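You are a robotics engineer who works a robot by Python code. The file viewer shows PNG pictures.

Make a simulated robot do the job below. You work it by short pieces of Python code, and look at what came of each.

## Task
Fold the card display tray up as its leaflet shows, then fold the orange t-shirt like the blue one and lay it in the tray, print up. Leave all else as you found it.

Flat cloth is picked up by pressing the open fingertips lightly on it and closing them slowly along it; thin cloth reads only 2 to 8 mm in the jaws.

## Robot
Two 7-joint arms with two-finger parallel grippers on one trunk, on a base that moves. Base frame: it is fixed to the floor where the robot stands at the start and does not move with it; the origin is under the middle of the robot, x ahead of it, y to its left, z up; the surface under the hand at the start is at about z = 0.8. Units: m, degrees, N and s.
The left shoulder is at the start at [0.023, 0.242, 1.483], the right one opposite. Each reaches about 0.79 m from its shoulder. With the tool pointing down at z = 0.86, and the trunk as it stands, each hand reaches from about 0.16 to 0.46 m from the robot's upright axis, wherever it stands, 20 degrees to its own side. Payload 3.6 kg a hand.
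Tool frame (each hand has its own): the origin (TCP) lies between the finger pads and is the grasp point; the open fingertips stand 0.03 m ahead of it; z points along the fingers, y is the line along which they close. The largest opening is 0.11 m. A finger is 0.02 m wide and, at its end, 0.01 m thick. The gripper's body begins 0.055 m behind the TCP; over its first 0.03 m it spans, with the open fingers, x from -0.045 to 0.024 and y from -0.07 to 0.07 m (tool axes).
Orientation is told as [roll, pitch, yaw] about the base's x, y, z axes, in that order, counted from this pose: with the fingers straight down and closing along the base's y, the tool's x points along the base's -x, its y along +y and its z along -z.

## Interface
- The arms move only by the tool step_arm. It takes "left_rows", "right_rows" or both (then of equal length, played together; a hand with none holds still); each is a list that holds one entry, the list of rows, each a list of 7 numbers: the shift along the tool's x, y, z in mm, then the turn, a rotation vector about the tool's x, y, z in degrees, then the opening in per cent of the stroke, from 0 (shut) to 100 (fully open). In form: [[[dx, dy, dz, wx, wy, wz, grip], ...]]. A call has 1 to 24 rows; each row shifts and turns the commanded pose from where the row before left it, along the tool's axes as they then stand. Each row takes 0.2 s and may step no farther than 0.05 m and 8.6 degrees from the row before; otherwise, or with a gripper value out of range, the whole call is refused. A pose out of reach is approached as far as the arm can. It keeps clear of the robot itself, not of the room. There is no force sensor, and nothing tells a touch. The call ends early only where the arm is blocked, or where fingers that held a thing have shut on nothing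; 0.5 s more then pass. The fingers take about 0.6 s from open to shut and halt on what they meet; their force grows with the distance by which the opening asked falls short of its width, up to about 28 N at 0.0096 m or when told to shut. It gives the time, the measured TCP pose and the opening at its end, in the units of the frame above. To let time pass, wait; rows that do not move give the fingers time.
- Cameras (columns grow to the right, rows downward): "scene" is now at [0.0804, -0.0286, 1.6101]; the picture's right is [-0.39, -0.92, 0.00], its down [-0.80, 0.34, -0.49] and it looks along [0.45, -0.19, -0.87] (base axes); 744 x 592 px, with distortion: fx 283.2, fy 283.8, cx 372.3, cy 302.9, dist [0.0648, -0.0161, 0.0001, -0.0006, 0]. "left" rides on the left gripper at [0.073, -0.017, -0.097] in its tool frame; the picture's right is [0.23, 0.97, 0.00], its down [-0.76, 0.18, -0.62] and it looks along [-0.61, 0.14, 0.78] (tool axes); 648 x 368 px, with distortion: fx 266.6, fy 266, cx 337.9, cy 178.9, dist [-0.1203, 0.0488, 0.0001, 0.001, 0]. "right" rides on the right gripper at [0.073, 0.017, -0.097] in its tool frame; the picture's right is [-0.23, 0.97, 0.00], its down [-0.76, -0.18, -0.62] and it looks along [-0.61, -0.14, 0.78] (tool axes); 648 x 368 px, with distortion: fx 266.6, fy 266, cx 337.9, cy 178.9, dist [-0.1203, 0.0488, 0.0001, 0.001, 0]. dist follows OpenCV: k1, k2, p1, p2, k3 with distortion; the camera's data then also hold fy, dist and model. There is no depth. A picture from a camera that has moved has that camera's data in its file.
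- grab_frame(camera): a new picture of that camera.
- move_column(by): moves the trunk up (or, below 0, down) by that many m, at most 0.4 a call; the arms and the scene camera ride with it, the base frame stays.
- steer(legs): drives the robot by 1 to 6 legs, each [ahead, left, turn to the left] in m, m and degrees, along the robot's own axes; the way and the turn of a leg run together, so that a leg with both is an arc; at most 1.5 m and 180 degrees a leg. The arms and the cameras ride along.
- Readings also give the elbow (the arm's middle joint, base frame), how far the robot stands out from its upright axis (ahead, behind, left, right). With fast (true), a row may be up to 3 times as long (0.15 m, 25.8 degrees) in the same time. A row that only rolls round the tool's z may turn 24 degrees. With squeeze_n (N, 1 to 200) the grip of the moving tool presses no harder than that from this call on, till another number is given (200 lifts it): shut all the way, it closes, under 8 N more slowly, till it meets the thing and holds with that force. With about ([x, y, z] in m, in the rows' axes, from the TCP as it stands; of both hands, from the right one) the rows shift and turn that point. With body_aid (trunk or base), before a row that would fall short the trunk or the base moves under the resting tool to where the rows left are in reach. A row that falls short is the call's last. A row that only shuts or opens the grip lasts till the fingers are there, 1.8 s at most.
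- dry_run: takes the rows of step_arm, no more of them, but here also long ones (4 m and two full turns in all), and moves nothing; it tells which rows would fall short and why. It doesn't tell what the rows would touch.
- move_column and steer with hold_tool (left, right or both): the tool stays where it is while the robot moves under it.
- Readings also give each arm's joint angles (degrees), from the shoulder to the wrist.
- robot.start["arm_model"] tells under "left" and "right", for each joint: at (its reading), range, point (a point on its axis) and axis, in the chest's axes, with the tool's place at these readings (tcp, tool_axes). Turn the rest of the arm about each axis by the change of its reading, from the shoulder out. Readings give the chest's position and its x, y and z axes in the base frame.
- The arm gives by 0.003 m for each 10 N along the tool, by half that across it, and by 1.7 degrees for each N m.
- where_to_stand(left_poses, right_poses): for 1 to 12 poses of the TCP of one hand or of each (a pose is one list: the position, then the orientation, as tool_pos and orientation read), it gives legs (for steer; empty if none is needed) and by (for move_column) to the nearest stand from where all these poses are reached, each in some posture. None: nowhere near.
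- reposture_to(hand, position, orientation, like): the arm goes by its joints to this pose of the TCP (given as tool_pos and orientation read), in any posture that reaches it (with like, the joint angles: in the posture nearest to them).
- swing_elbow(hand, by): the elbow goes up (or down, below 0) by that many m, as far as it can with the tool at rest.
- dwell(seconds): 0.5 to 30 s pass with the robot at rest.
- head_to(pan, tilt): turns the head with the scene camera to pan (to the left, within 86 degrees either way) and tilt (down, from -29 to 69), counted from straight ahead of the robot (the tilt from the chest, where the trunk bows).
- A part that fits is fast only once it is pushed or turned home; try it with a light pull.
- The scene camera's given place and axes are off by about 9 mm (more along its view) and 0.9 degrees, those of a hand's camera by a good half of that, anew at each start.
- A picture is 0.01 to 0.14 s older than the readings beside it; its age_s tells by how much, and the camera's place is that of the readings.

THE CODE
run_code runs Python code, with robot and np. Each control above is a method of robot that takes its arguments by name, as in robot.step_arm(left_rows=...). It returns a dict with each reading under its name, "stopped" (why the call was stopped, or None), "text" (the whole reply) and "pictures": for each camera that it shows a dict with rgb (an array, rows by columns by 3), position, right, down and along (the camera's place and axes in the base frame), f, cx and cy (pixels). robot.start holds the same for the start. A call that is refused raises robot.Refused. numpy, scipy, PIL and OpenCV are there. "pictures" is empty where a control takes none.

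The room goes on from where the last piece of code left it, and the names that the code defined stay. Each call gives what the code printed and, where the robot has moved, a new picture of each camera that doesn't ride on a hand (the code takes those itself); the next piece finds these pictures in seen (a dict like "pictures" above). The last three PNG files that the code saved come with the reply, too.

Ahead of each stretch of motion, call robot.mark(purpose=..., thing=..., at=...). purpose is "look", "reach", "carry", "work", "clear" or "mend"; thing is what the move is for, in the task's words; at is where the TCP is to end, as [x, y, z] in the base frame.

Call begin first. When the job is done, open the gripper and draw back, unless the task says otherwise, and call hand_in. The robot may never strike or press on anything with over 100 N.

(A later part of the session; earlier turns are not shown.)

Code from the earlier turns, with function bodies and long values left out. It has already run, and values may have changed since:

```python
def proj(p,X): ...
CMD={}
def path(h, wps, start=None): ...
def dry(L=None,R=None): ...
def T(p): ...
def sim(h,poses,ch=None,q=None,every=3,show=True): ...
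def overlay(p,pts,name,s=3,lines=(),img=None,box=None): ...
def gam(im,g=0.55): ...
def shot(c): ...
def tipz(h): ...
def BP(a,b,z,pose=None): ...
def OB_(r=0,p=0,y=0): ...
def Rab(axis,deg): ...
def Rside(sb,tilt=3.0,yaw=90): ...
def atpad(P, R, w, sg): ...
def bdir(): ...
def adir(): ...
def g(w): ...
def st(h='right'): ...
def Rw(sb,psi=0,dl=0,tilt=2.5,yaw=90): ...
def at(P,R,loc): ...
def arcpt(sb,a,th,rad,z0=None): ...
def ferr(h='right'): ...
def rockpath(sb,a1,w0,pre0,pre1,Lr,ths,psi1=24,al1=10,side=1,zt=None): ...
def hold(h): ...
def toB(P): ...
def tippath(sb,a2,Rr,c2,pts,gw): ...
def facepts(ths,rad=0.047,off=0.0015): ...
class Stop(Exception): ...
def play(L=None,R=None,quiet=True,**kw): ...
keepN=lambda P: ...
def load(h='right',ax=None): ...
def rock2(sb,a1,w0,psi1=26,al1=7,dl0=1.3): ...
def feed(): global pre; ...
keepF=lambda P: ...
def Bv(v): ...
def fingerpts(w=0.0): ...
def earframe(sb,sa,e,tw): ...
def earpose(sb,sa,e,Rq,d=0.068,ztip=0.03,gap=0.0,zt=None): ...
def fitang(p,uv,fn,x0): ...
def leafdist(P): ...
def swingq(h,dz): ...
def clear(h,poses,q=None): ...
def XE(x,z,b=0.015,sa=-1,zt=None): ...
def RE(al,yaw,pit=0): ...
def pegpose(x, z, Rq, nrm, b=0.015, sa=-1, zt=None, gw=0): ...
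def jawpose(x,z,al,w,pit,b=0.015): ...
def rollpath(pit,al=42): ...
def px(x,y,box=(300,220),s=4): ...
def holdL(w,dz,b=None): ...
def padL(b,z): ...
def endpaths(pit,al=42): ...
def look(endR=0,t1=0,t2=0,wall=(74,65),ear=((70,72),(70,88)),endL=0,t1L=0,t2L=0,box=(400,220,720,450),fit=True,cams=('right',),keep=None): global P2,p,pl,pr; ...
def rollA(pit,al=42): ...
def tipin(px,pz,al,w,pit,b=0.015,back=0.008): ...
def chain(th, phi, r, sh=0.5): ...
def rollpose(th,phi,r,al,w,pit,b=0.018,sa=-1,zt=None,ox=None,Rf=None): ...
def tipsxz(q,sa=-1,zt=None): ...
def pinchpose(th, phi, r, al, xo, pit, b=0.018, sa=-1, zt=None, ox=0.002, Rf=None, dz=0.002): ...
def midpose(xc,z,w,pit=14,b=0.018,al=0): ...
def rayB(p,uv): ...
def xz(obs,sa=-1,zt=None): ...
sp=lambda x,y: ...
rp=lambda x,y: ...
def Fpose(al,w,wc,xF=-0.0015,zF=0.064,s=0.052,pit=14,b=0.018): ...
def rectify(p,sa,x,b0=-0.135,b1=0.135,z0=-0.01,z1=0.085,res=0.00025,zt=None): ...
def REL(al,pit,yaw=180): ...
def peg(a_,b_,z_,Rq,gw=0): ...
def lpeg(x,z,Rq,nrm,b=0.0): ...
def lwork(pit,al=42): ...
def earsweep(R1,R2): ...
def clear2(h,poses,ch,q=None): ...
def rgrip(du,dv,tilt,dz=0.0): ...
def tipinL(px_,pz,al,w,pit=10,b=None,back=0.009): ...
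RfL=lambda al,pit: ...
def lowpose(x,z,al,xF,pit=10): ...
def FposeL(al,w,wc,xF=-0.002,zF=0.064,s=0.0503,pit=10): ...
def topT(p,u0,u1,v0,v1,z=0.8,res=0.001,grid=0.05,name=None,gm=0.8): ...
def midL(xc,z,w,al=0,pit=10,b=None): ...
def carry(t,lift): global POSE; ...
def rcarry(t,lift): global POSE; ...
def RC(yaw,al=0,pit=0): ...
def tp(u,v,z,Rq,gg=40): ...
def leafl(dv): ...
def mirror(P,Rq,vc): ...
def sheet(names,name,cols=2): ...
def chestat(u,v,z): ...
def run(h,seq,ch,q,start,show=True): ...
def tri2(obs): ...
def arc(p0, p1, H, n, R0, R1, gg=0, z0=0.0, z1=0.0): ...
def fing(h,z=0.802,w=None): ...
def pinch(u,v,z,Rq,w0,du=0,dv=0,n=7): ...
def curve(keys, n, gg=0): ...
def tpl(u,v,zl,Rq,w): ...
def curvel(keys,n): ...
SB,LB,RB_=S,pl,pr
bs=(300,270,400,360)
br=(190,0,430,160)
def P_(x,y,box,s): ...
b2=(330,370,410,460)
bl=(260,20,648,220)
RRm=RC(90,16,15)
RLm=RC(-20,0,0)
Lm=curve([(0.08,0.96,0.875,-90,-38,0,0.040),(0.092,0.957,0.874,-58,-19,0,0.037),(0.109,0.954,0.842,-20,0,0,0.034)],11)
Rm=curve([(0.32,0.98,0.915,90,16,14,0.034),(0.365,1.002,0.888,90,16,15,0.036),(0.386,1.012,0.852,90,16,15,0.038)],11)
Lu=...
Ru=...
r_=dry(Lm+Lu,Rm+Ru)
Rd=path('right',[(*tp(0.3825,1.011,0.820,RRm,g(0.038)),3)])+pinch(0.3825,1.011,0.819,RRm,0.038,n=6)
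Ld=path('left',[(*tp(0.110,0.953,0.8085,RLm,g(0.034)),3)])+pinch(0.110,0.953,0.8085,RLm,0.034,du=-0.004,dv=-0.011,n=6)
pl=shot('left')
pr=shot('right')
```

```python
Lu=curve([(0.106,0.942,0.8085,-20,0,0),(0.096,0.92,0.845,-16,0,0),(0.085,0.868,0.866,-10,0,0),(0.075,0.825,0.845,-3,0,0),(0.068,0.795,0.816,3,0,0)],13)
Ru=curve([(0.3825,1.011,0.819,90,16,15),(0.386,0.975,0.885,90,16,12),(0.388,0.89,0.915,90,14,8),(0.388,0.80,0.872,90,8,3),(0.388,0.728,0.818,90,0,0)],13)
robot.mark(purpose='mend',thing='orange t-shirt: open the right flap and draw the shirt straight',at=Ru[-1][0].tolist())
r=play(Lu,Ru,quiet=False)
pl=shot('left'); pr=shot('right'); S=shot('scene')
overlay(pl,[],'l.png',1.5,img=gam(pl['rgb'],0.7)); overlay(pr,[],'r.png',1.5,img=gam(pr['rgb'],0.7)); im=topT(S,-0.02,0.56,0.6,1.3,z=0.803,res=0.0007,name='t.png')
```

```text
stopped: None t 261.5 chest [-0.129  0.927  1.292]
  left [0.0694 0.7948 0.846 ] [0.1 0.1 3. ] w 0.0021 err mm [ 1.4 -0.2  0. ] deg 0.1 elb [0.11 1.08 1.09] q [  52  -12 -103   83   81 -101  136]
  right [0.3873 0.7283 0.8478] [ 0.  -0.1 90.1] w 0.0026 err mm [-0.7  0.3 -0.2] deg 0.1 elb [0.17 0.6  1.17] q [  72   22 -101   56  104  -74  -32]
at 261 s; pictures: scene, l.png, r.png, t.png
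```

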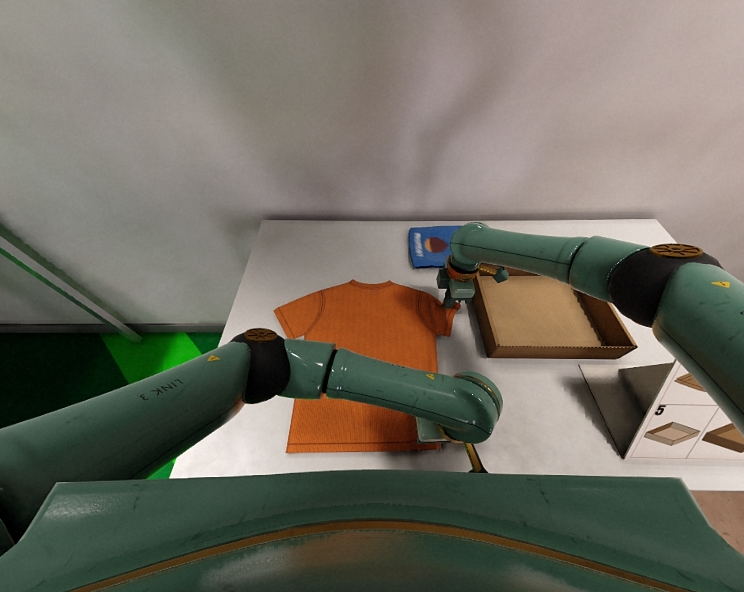

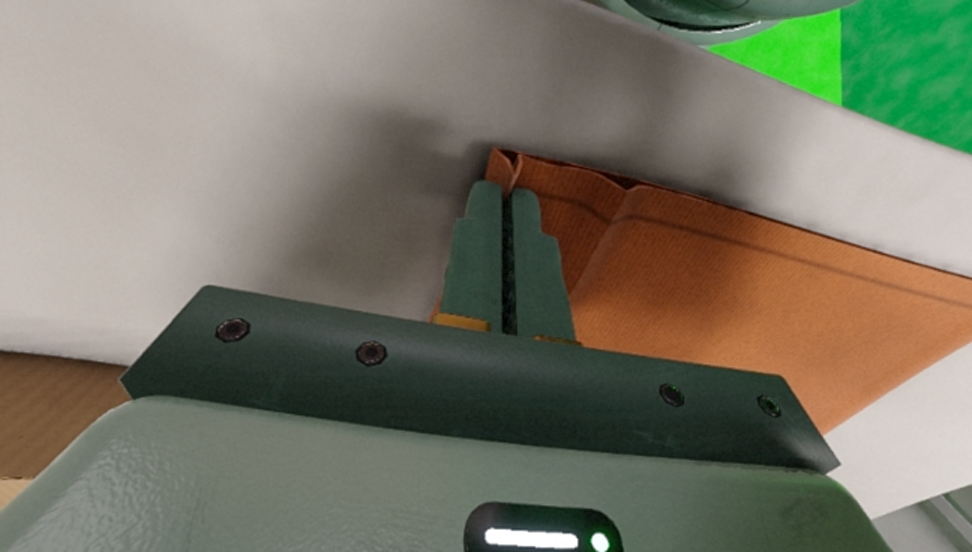

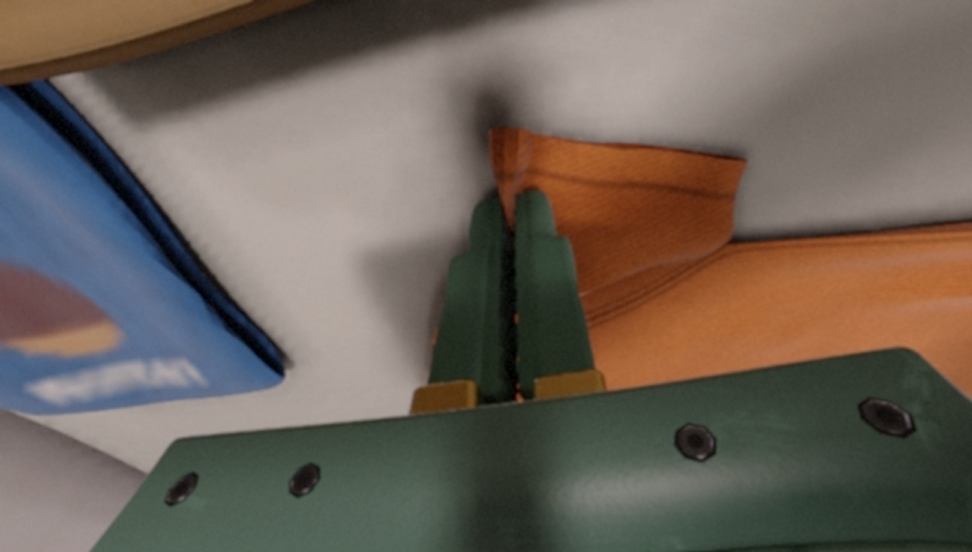

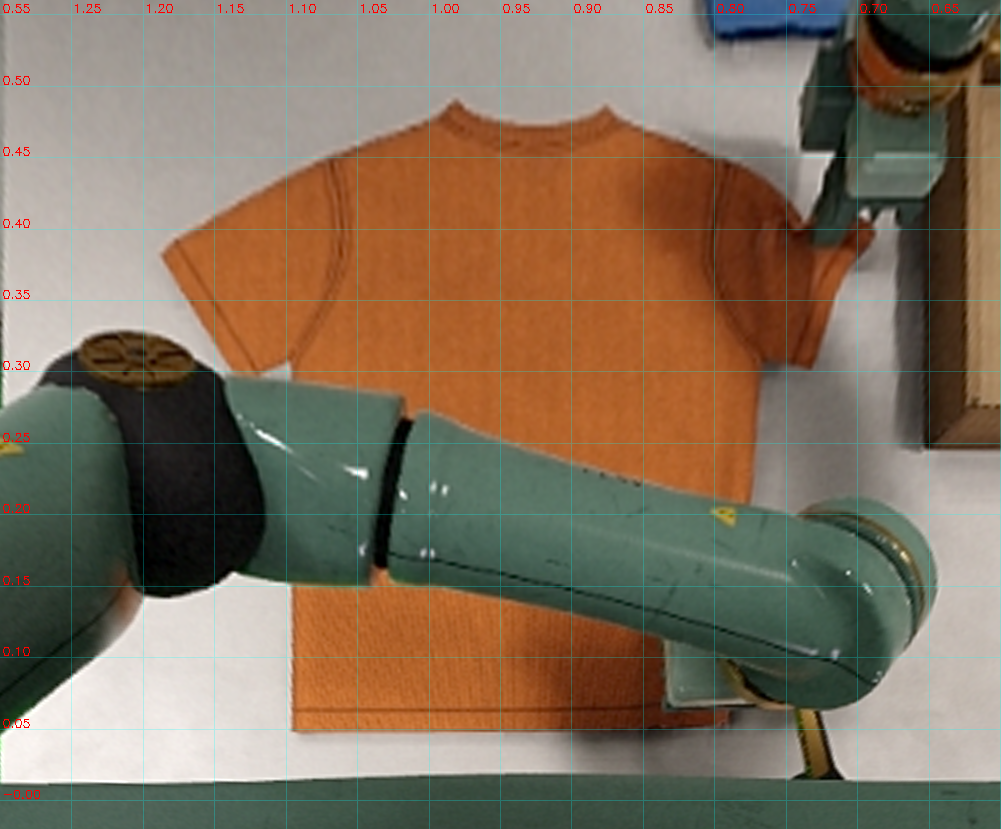

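```python
RRb=RC(180,0,0)
Ro=curve([(0.388,0.728,0.818,90,0,0,0.0),(0.384,0.727,0.808,90,0,0,0.008),(0.379,0.726,0.806,90,0,0,0.026),(0.377,0.725,0.812,90,0,0,0.042),(0.377,0.724,0.835,92,0,0,0.042)],7)
Rt_=curve([(0.377,0.724,0.835,92,0,0,0.042),(0.378,0.712,0.842,136,0,0,0.035),(0.379,0.699,0.828,180,0,0,0.029)],12)
r_=dry(None,Ro+Rt_); q,_=sim('right',Ro+Rt_,every=5)
if 'every row is in reach' in r_['text']:
    robot.mark(purpose='mend',thing='orange t-shirt: take the right sleeve anew at its tip',at=Rt_[-1][0].tolist())
    r=play(None,Ro+Rt_,quiet=False)
    pl=shot('left'); pr=shot('right'); S=shot('scene')
    overlay(pr,[],'r.png',2,lines=fing('right',0.803),img=gam(pr['rgb'],0.7)); im=topT(pr,0.25,0.5,0.6,0.9,z=0.803,res=0.0004,grid=0.02,name='t.png')
```

```text
every row is in reach
0 [0.386 0.727 0.841] q [  71   22 -101   55  103  -73  -33] err 0.0000 elb [0.17 0.6  1.17] wr [0.39 0.73 1.03]
5 [0.377 0.725 0.849] q [  72   25 -101   60  102  -74  -30] err 0.0000 elb [0.16 0.58 1.17] wr [0.38 0.72 1.04]
10 [0.378 0.716 0.871] q [ 73  28 -98  65 102 -78 -59] err 0.0000 elb [0.16 0.57 1.18] wr [0.38 0.72 1.06]
15 [0.378 0.706 0.868] q [ 71  29 -95  64 100 -79 -97] err 0.0000 elb [0.16 0.56 1.18] wr [0.38 0.71 1.06]
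18 [0.379 0.699 0.858] q [  69   28  -93   62   99  -79 -121] err 0.0000 elb [0.15 0.56 1.17] wr [0.38 0.7  1.05]
stopped: None t 265.8 chest [-0.129  0.927  1.293]
  left [0.0698 0.795  0.8462] [0.1 0.1 3. ] w 0.0021 err mm [ 1.8 -0.   0.2] deg 0.1 elb [0.11 1.08 1.09] q [  52  -12 -103   83   81 -101  136]
  right [0.3794 0.699  0.8585] [-1.000e-01  0.000e+00 -1.798e+02] w 0.0308 err mm [ 0.4 -0.   0.5] deg 0.2 elb [0.15 0.56 1.17] q [  70   28  -95   62  100  -77 -121]
at 266 s; pictures: scene, r.png, t.png
```

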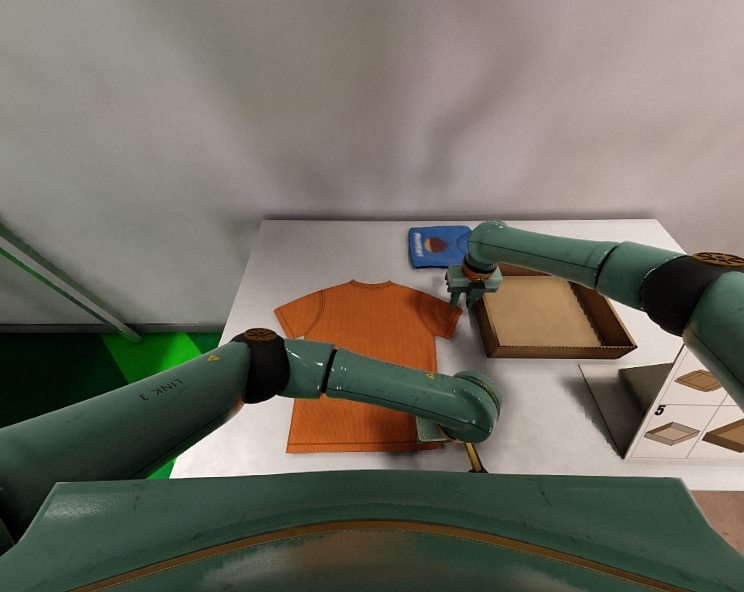

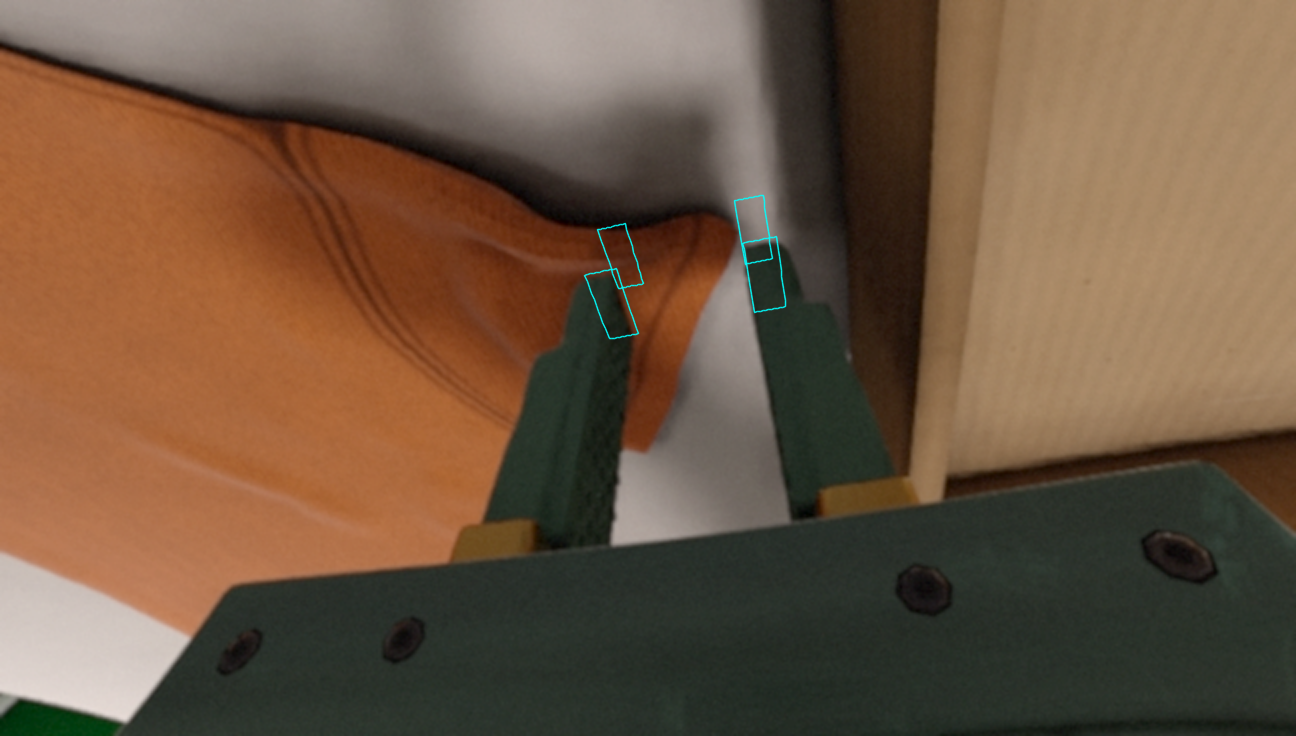

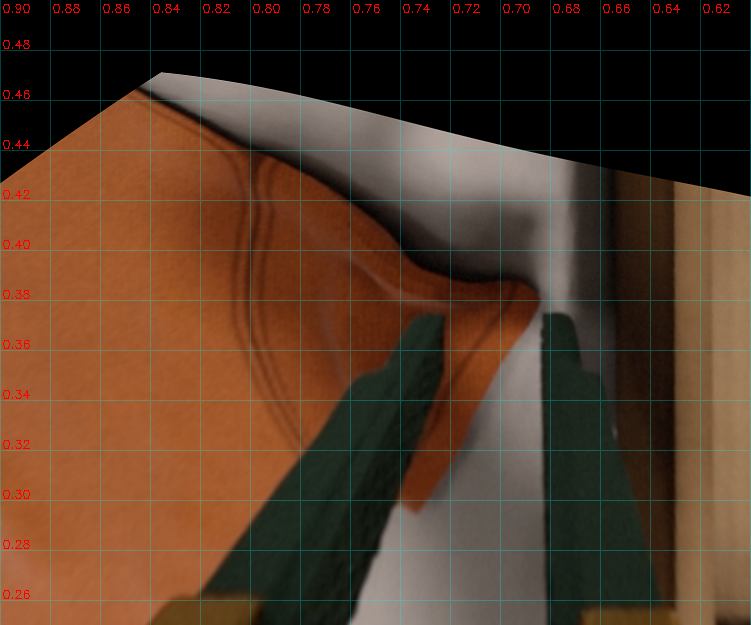

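```python
Rd=path('right',[(*tp(0.3765,0.709,0.807,RRb,g(0.028)),2),(*tp(0.3765,0.709,0.7995,RRb,g(0.028)),2)])+pinch(0.3765,0.709,0.7995,RRb,0.028,dv=0.011,n=6)
robot.mark(purpose='reach',thing='orange t-shirt: right sleeve tip',at=Rd[-1][0].tolist())
r=play(None,Rd); st('right'); st('left')
pl=shot('left'); pr=shot('right'); S=shot('scene')
overlay(pr,[],'r.png',2,img=gam(pr['rgb'],0.7)); im=topT(S,-0.02,0.56,0.6,1.3,z=0.803,res=0.0007,name='t.png')
```

```text
w 0.002 err [ 0.3 -0.7  1.6] tip [np.float64(0.8011), np.float64(0.8011)] rot [0.  0.  0.1] t 268.1
w 0.0021 err [1.5 0.  0.3] tip [np.float64(0.8163), np.float64(0.8163)] rot [ 0.1  0.  -0.1] t 268.1
at 268 s; pictures: scene, r.png, t.png
```

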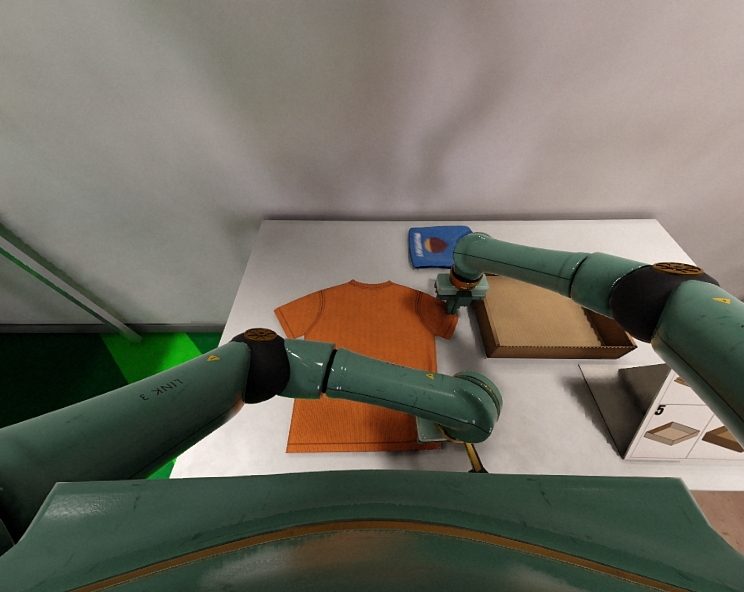

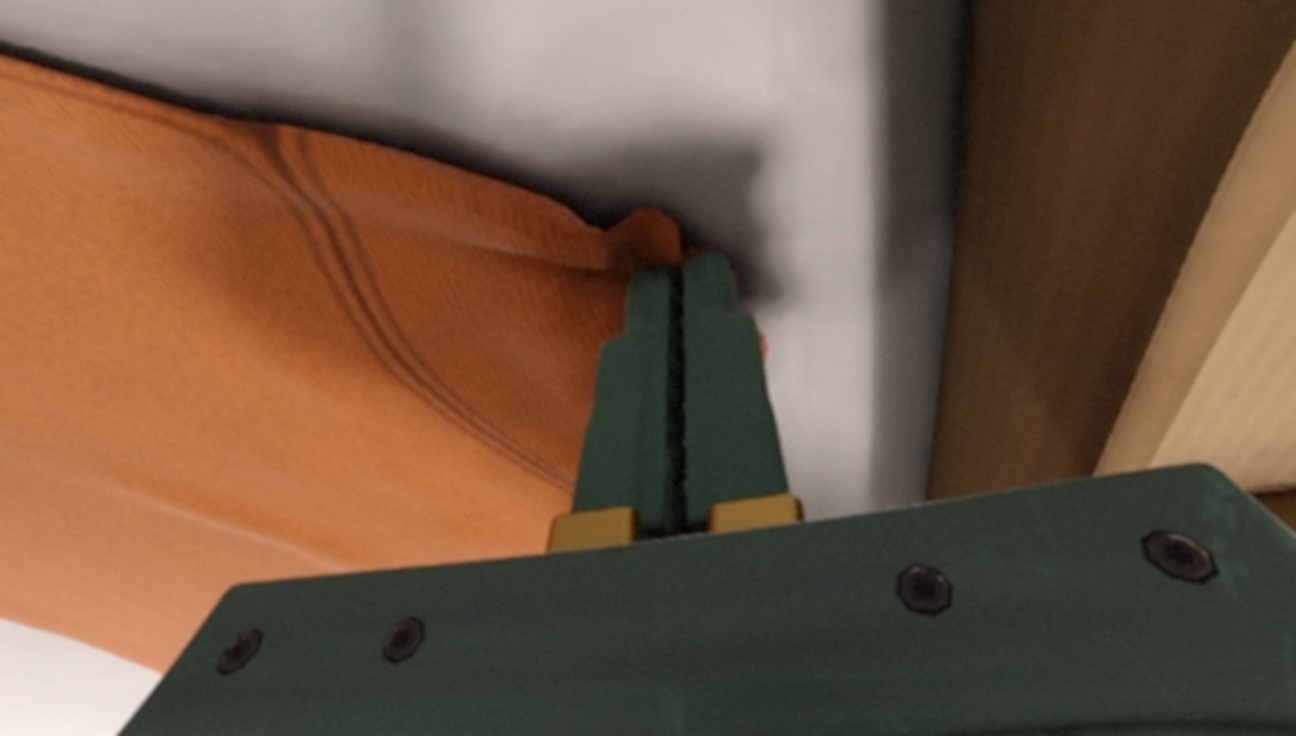

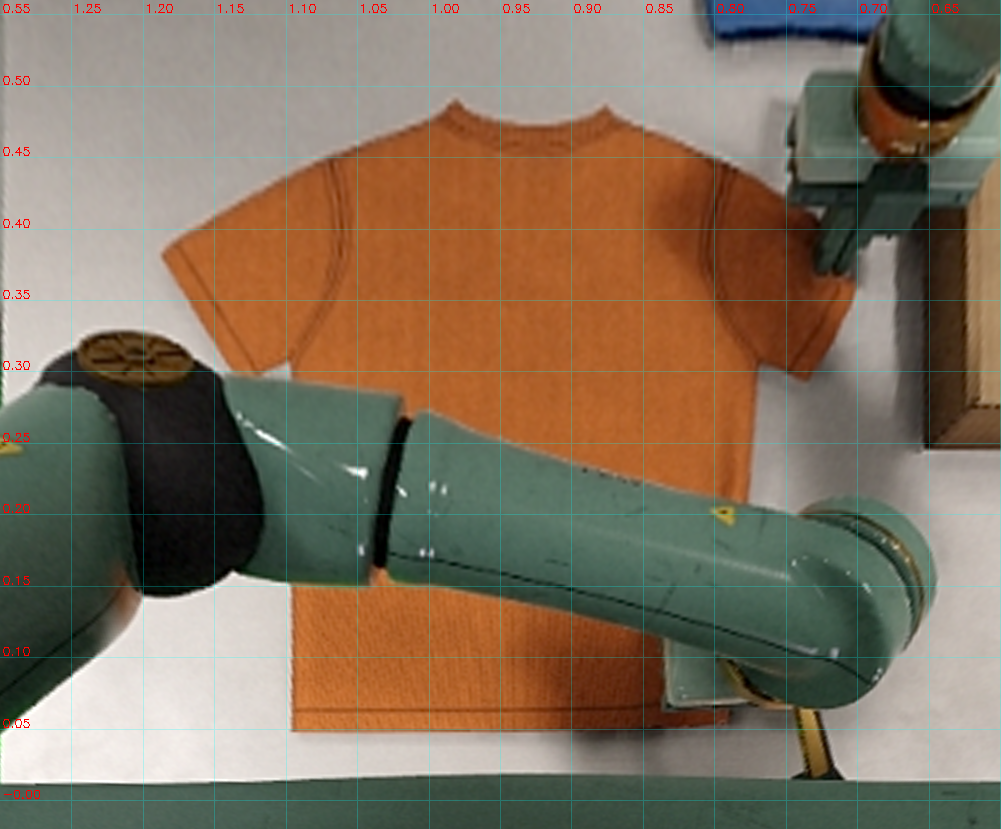

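```python
Ra=curve([(0.3765,0.720,0.7995,180,0,0),(0.377,0.738,0.84,180,-6,1),(0.379,0.785,0.888,180,-15,4),(0.380,0.845,0.906,180,-23,9),(0.380,0.888,0.880,180,-24,14),(0.380,0.920,0.846,180,-21,18),(0.380,0.938,0.820,180,-18,21)],16)
La=curve([(0.068,0.795,0.816,3,0,0),(0.068,0.800,0.828,2,-6,0),(0.068,0.818,0.843,1,-15,0),(0.068,0.842,0.849,0,-25,0),(0.068,0.858,0.842,0,-31,0),(0.068,0.871,0.830,0,-35,0),(0.068,0.879,0.819,0,-36,0)],16)
r_=dry(La,Ra); sim('right',Ra,every=5); sim('left',La,every=5)
if 'every row is in reach' in r_['text']:
    robot.mark(purpose='work',thing='orange t-shirt: fold right side in',at=Ra[-1][0].tolist())
    r=play(La,Ra,quiet=False)
    pl=shot('left'); pr=shot('right'); S=shot('scene')
    overlay(pl,[],'l.png',1.5,img=gam(pl['rgb'],0.7)); im=topT(pr,0.15,0.56,0.75,1.1,z=0.807,res=0.0005,name='t2.png'); im=topT(S,-0.02,0.56,0.7,1.25,z=0.807,res=0.0006,name='t.png')
```

```text
every row is in reach
0 [0.376 0.725 0.844] q [  69   24  -96   59   98  -78 -118] err 0.0000 elb [0.16 0.59 1.16] wr [0.38 0.73 1.03]
5 [0.377 0.808 0.923] q [  79   11 -103   66   99  -99  -90] err 0.0000 elb [0.19 0.65 1.21] wr [0.36 0.86 1.1 ]
10 [0.372 0.904 0.903] q [  75   -8 -106   50   90 -100  -84] err 0.0000 elb [0.18 0.76 1.18] wr [0.32 0.98 1.07]
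15 [0.369 0.947 0.847] q [  66  -15 -106   38   74  -84  -88] err 0.0000 elb [0.15 0.79 1.15] wr [0.3  1.   1.02]
0 [0.068 0.797 0.85 ] q [  52  -10 -102   86   79 -100  136] err 0.0000 elb [0.11 1.09 1.08] wr [0.07 0.8  1.04]
5 [0.068 0.833 0.874] q [ 51   6 -99 106  66 -87 130] err 0.0000 elb [0.11 1.18 1.07] wr [0.07 0.89 1.05]
10 [0.068 0.876 0.866] q [ 46  22 -98 115  52 -66 116] err 0.0000 elb [0.08 1.26 1.07] wr [0.07 0.98 1.03]
15 [0.068 0.897 0.843] q [ 42  28 -98 113  47 -53 108] err 0.0000 elb [0.07 1.29 1.06] wr [0.07 1.01 1.  ]
stopped: None t 271.8 chest [-0.129  0.928  1.292]
  left [0.0699 0.8971 0.8435] [-35.8   0.1  -0.1] w 0.0021 err mm [1.9 0.5 0.2] deg 0.2 elb [0.07 1.29 1.06] q [ 43  28 -98 113  47 -54 108]
  right [0.3691 0.9473 0.847 ] [  19.5   19.6 -173.1] w 0.002 err mm [-0.1  0.7  0.4] deg 0.4 elb [0.15 0.8  1.16] q [  68  -16 -113   38   80  -82  -88]
at 272 s; pictures: scene, l.png, t2.png, t.png
```

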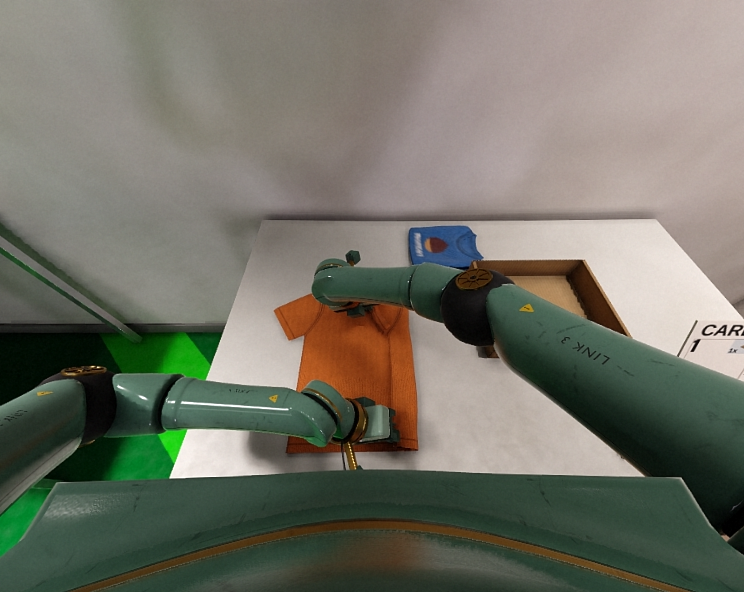

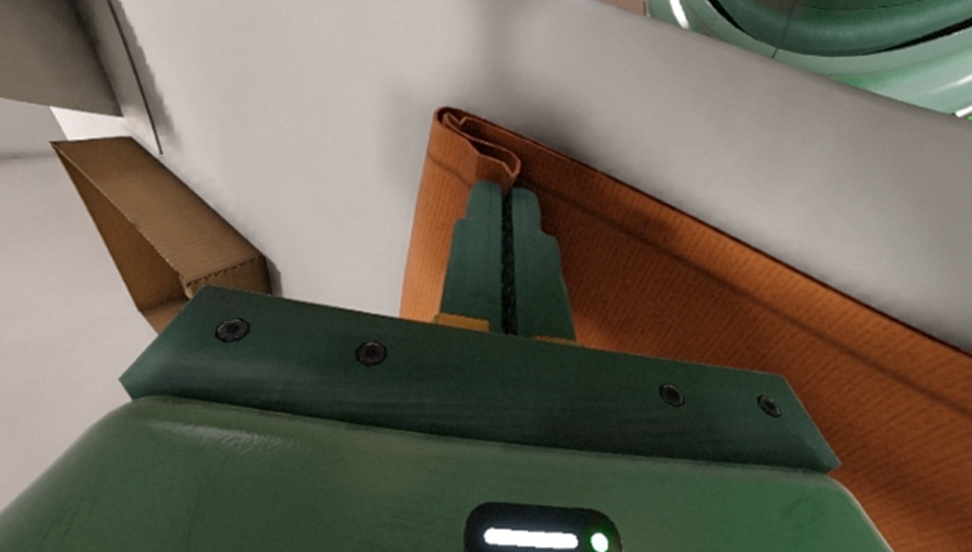

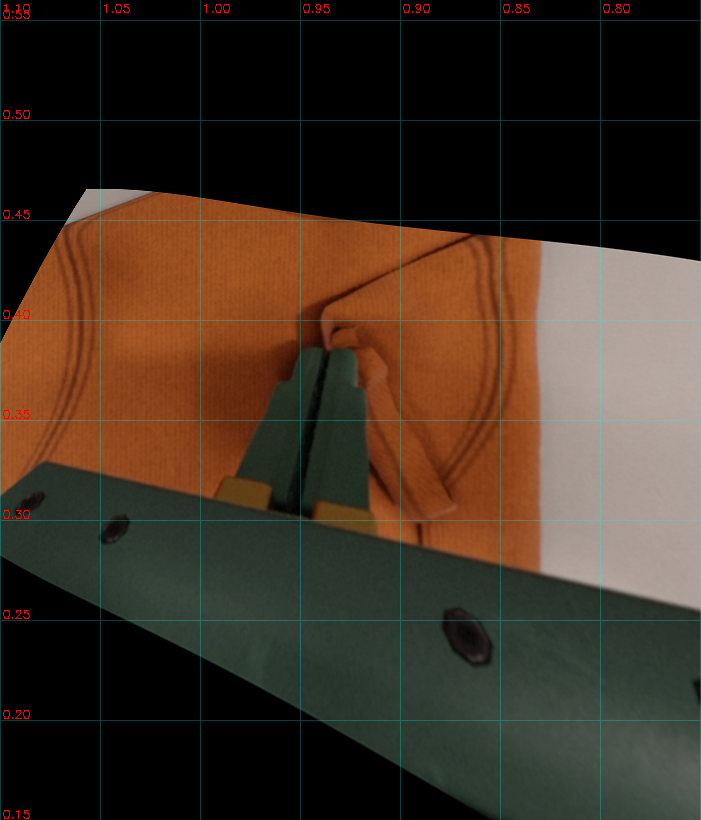

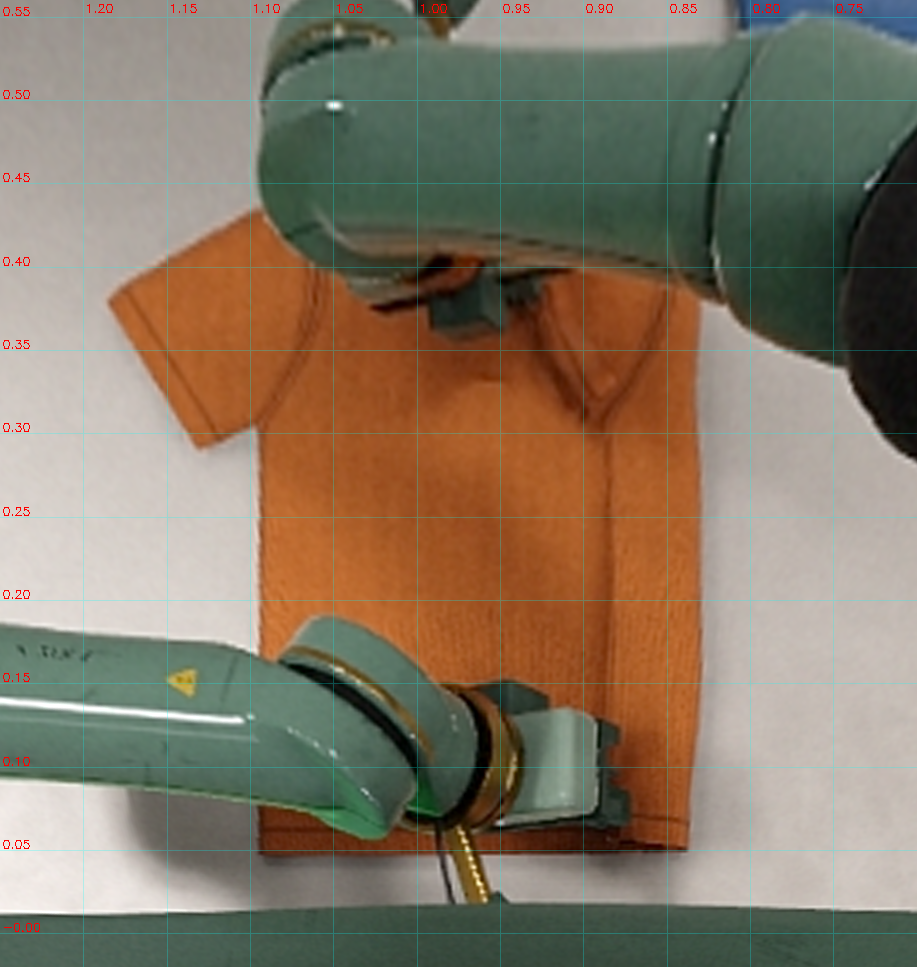

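```python
Rb=curve([(0.380,0.938,0.820,180,-18,21),(0.380,0.952,0.821,180,-16,22),(0.380,0.964,0.817,180,-14,23)],3)
Lb=curve([(0.068,0.879,0.819,0,-36,0),(0.067,0.886,0.819,0,-37,0),(0.066,0.892,0.817,0,-38,0)],3)
r_=dry(Lb,Rb)
if 'every row is in reach' in r_['text']:
    robot.mark(purpose='work',thing='orange t-shirt: fold right side in',at=Rb[-1][0].tolist())
    r=play(Lb,Rb,quiet=False)
    pl=shot('left'); pr=shot('right'); S=shot('scene')
    overlay(pl,[],'l.png',1.5,img=gam(pl['rgb'],0.7)); overlay(pr,[],'r.png',2,img=gam(pr['rgb'],0.7)); im=topT(S,-0.02,0.56,0.7,1.25,z=0.807,res=0.0006,name='t.png')
```

```text
every row is in reach
stopped: None t 273.6 chest [-0.129  0.927  1.292]
  left [0.0669 0.9105 0.8404] [-38.    0.1  -0. ] w 0.0021 err mm [ 0.9  0.  -0.2] deg 0.1 elb [0.06 1.31 1.07] q [ 42  31 -98 114  45 -48 105]
  right [0.3678 0.9708 0.8433] [  15.2   22.3 -173.9] w 0.002 err mm [-0.5  0.1 -0.5] deg 0.2 elb [0.15 0.81 1.15] q [  68  -17 -113   37   77  -77  -87]
at 274 s; pictures: scene, l.png, r.png, t.png
```

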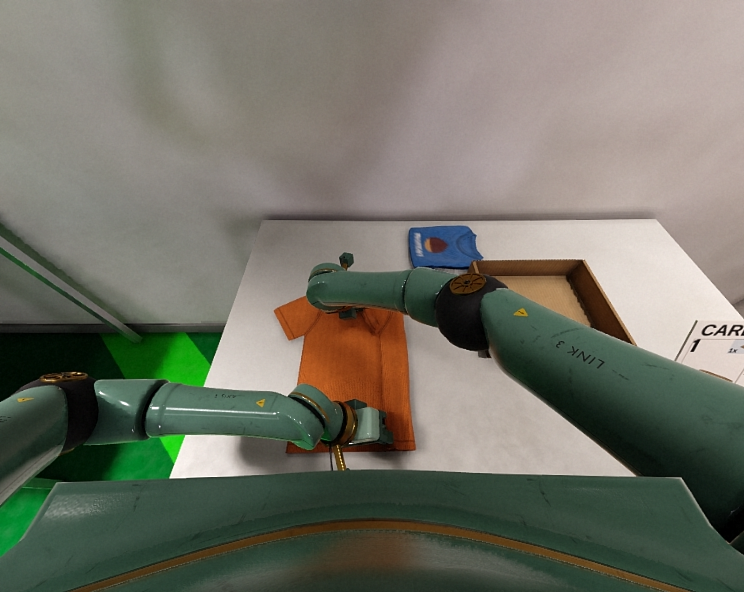

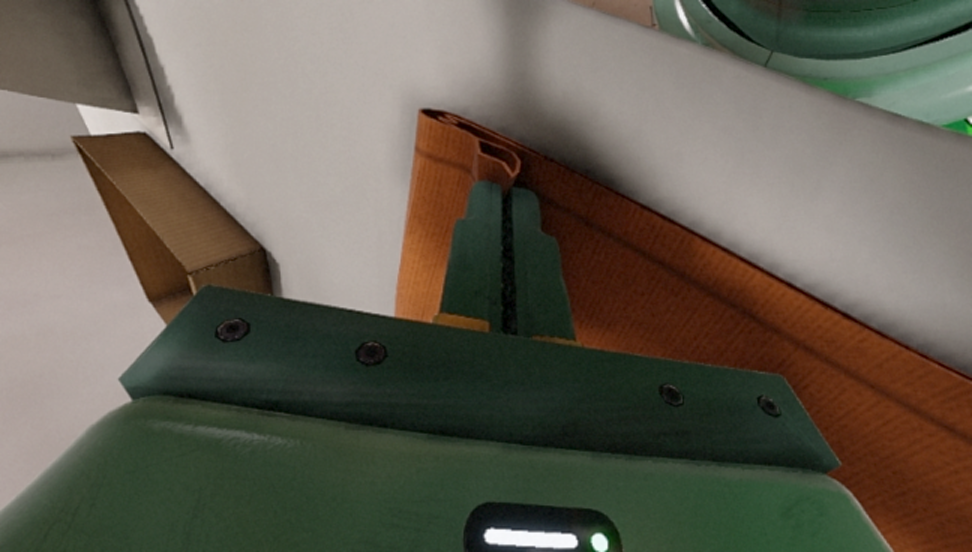

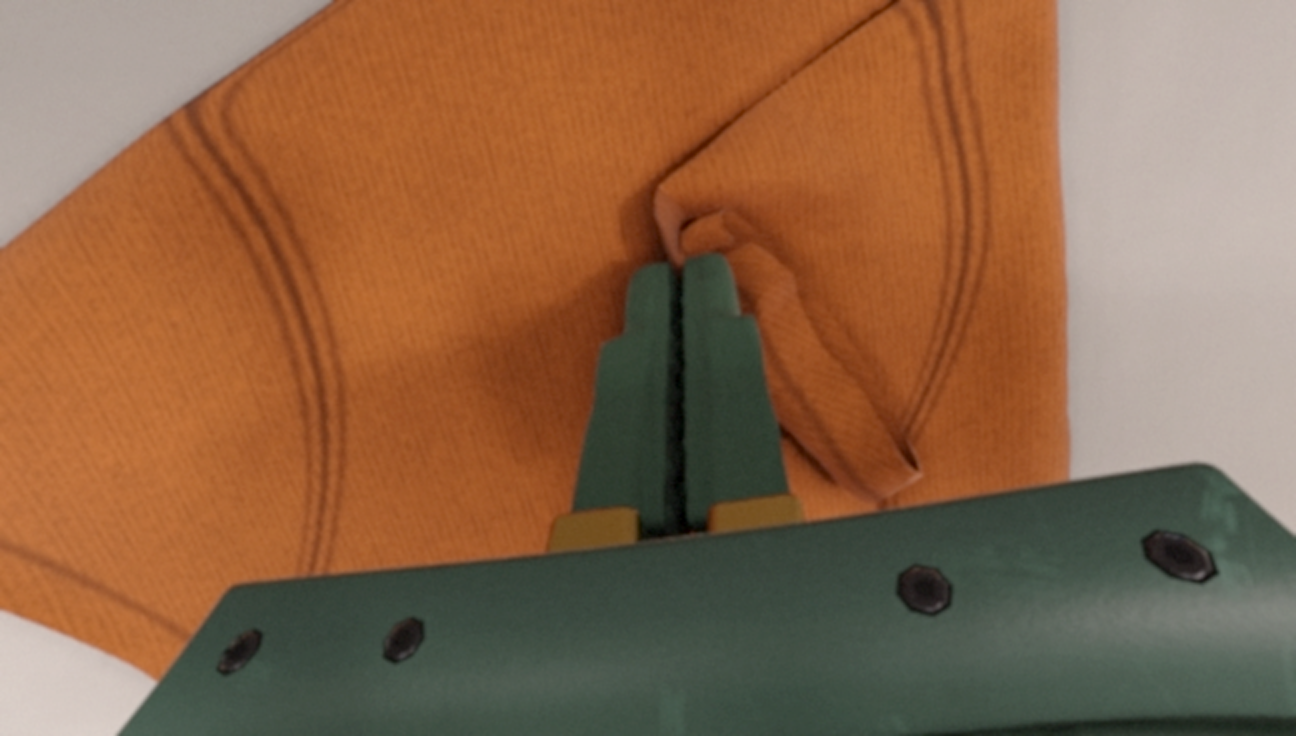

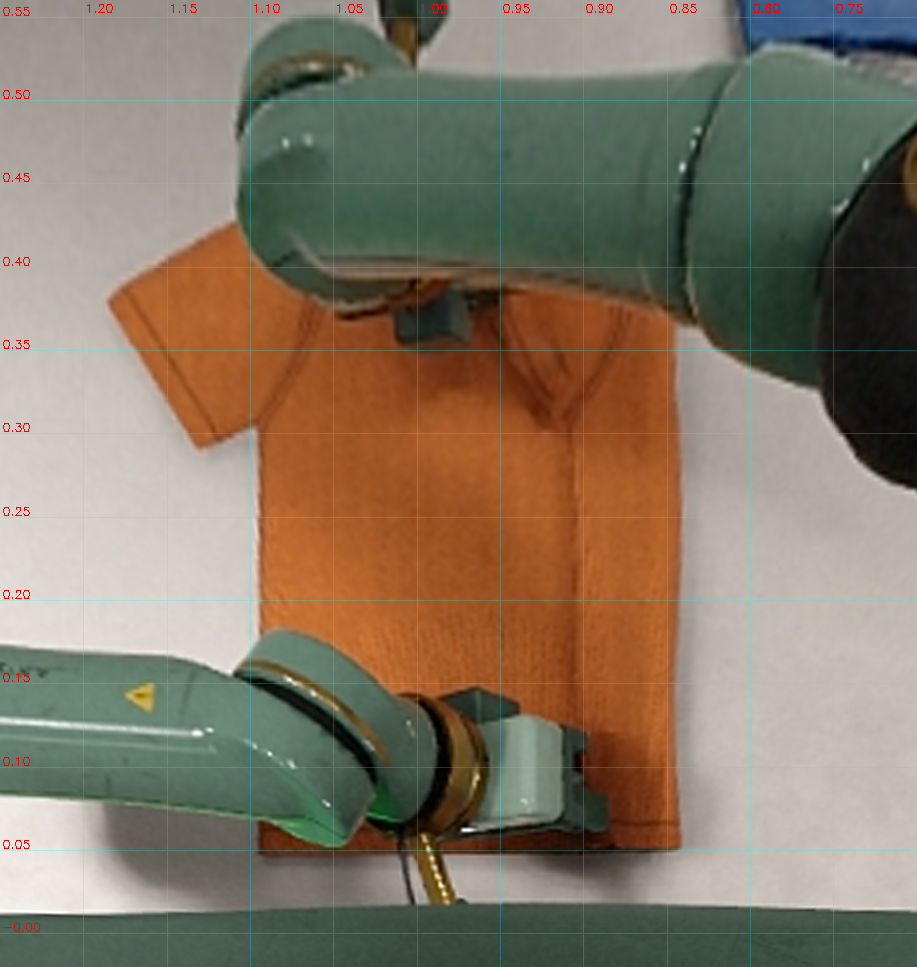

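```python
Lo=curve([(0.066,0.892,0.817,0,-38,0,0.0),(0.066,0.897,0.822,0,-38,0,0.013),(0.066,0.903,0.828,0,-37,0,0.026),(0.067,0.918,0.848,0,-35,0,0.028)],5)
Ro=curve([(0.380,0.964,0.817,180,-14,23,0.0),(0.380,0.968,0.820,180,-13,23,0.013),(0.379,0.973,0.824,180,-11,23,0.027),(0.375,0.975,0.850,180,-8,22,0.028)],5)
Lt=curve([(0.067,0.918,0.848,0,-35,0,0.028),(0.10,1.04,0.90,0,-25,0,0.028),(0.20,1.16,0.915,0,-12,0,0.028),(0.33,1.175,0.885,0,-3,0,0.028),(0.381,1.165,0.828,0,0,0,0.028)],15)
Rt_=curve([(0.375,0.975,0.850,180,-8,22,0.028),(0.32,0.95,0.90,180,0,15,0.028),(0.20,0.96,0.91,180,3,7,0.027),(0.095,1.035,0.88,180,2,1,0.026),(0.067,1.079,0.828,180,0,0,0.026)],15)
r_=dry(Lo+Lt,Ro+Rt_); sim('right',Ro+Rt_,every=4); sim('left',Lo+Lt,every=4)
print([round(float(np.linalg.norm(a[0]-b[0])),2) for a,b in zip(Lo+Lt,Ro+Rt_)])
if 'every row is in reach' in r_['text']:
    robot.mark(purpose='reach',thing='orange t-shirt: left sleeve tip and left hem corner',at=Lt[-1][0].tolist())
    r=play(Lo+Lt,Ro+Rt_,quiet=False)
    pl=shot('left'); pr=shot('right'); S=shot('scene')
    overlay(pl,[],'l.png',2,lines=fing('left',0.803),img=gam(pl['rgb'],0.7)); overlay(pr,[],'r.png',2,lines=fing('right',0.803),img=gam(pr['rgb'],0.7)); im=topT(S,-0.02,0.56,0.7,1.25,z=0.807,res=0.0006,name='t.png')
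```

```text
every row is in reach
0 [0.368 0.973 0.846] q [  67  -17 -111   37   76  -77  -87] err 0.0000 elb [0.15 0.81 1.15] wr [0.29 1.01 1.02]
4 [0.364 0.979 0.878] q [  71  -10 -106   52   76  -81  -81] err 0.0000 elb [0.17 0.77 1.17] wr [0.29 1.   1.05]
8 [0.307 0.95  0.93 ] q [  78    6 -102   84   85  -86  -69] err 0.0000 elb [0.19 0.68 1.2 ] wr [0.26 0.95 1.11]
12 [0.181 0.963 0.939] q [  77    8 -105  105   90  -92  -50] err 0.0000 elb [0.19 0.67 1.19] wr [0.16 0.95 1.13]
16 [0.086 1.045 0.902] q [  68   -9 -107   95   90  -95  -40] err 0.0000 elb [0.16 0.77 1.15] wr [0.08 1.04 1.09]
19 [0.067 1.079 0.858] q [  57  -16 -106   81   85  -97  -45] err 0.0000 elb [0.12 0.8  1.11] wr [0.07 1.08 1.05]
0 [0.066 0.913 0.844] q [ 42  32 -98 115  45 -49 105] err 0.0000 elb [0.06 1.31 1.07] wr [0.07 1.03 0.99]
4 [0.067 0.935 0.873] q [ 45  36 -98 122  50 -57 109] err 0.0000 elb [0.06 1.33 1.08] wr [0.07 1.04 1.03]
8 [0.104 1.061 0.929] q [ 60  56 -99 134  71 -64 100] err 0.0000 elb [0.05 1.41 1.18] wr [0.1  1.14 1.1 ]
12 [0.217 1.169 0.944] q [ 74  60 -98 116  96 -75  79] err 0.0000 elb [0.06 1.43 1.23] wr [0.22 1.2  1.13]
16 [0.344 1.176 0.906] q [ 75  40 -96  81 102 -80  66] err 0.0000 elb [0.13 1.35 1.2 ] wr [0.34 1.18 1.1 ]
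19 [0.381 1.165 0.858] q [ 70  28 -95  60 101 -77  57] err 0.0000 elb [0.15 1.29 1.17] wr [0.38 1.16 1.05]
[0.31, 0.31, 0.31, 0.3, 0.3, 0.29, 0.27, 0.25, 0.23, 0.21, 0.2, 0.21, 0.21, 0.22, 0.24, 0.27, 0.29, 0.31, 0.32, 0.33]
stopped: None t 278.1 chest [-0.129  0.928  1.293]
  left [0.3813 1.1658 0.8586] [-0.1  0.  -0.1] w 0.0281 err mm [0.3 0.8 0.6] deg 0.1 elb [0.15 1.29 1.18] q [ 71  28 -97  60 102 -76  57]
  right [0.0663 1.0796 0.8576] [  0.    0.  179.8] w 0.0259 err mm [-0.7  0.6 -0.4] deg 0.2 elb [0.13 0.81 1.14] q [  63  -18 -113   81   89  -89  -44]
at 278 s; pictures: scene, l.png, r.png, t.png
```

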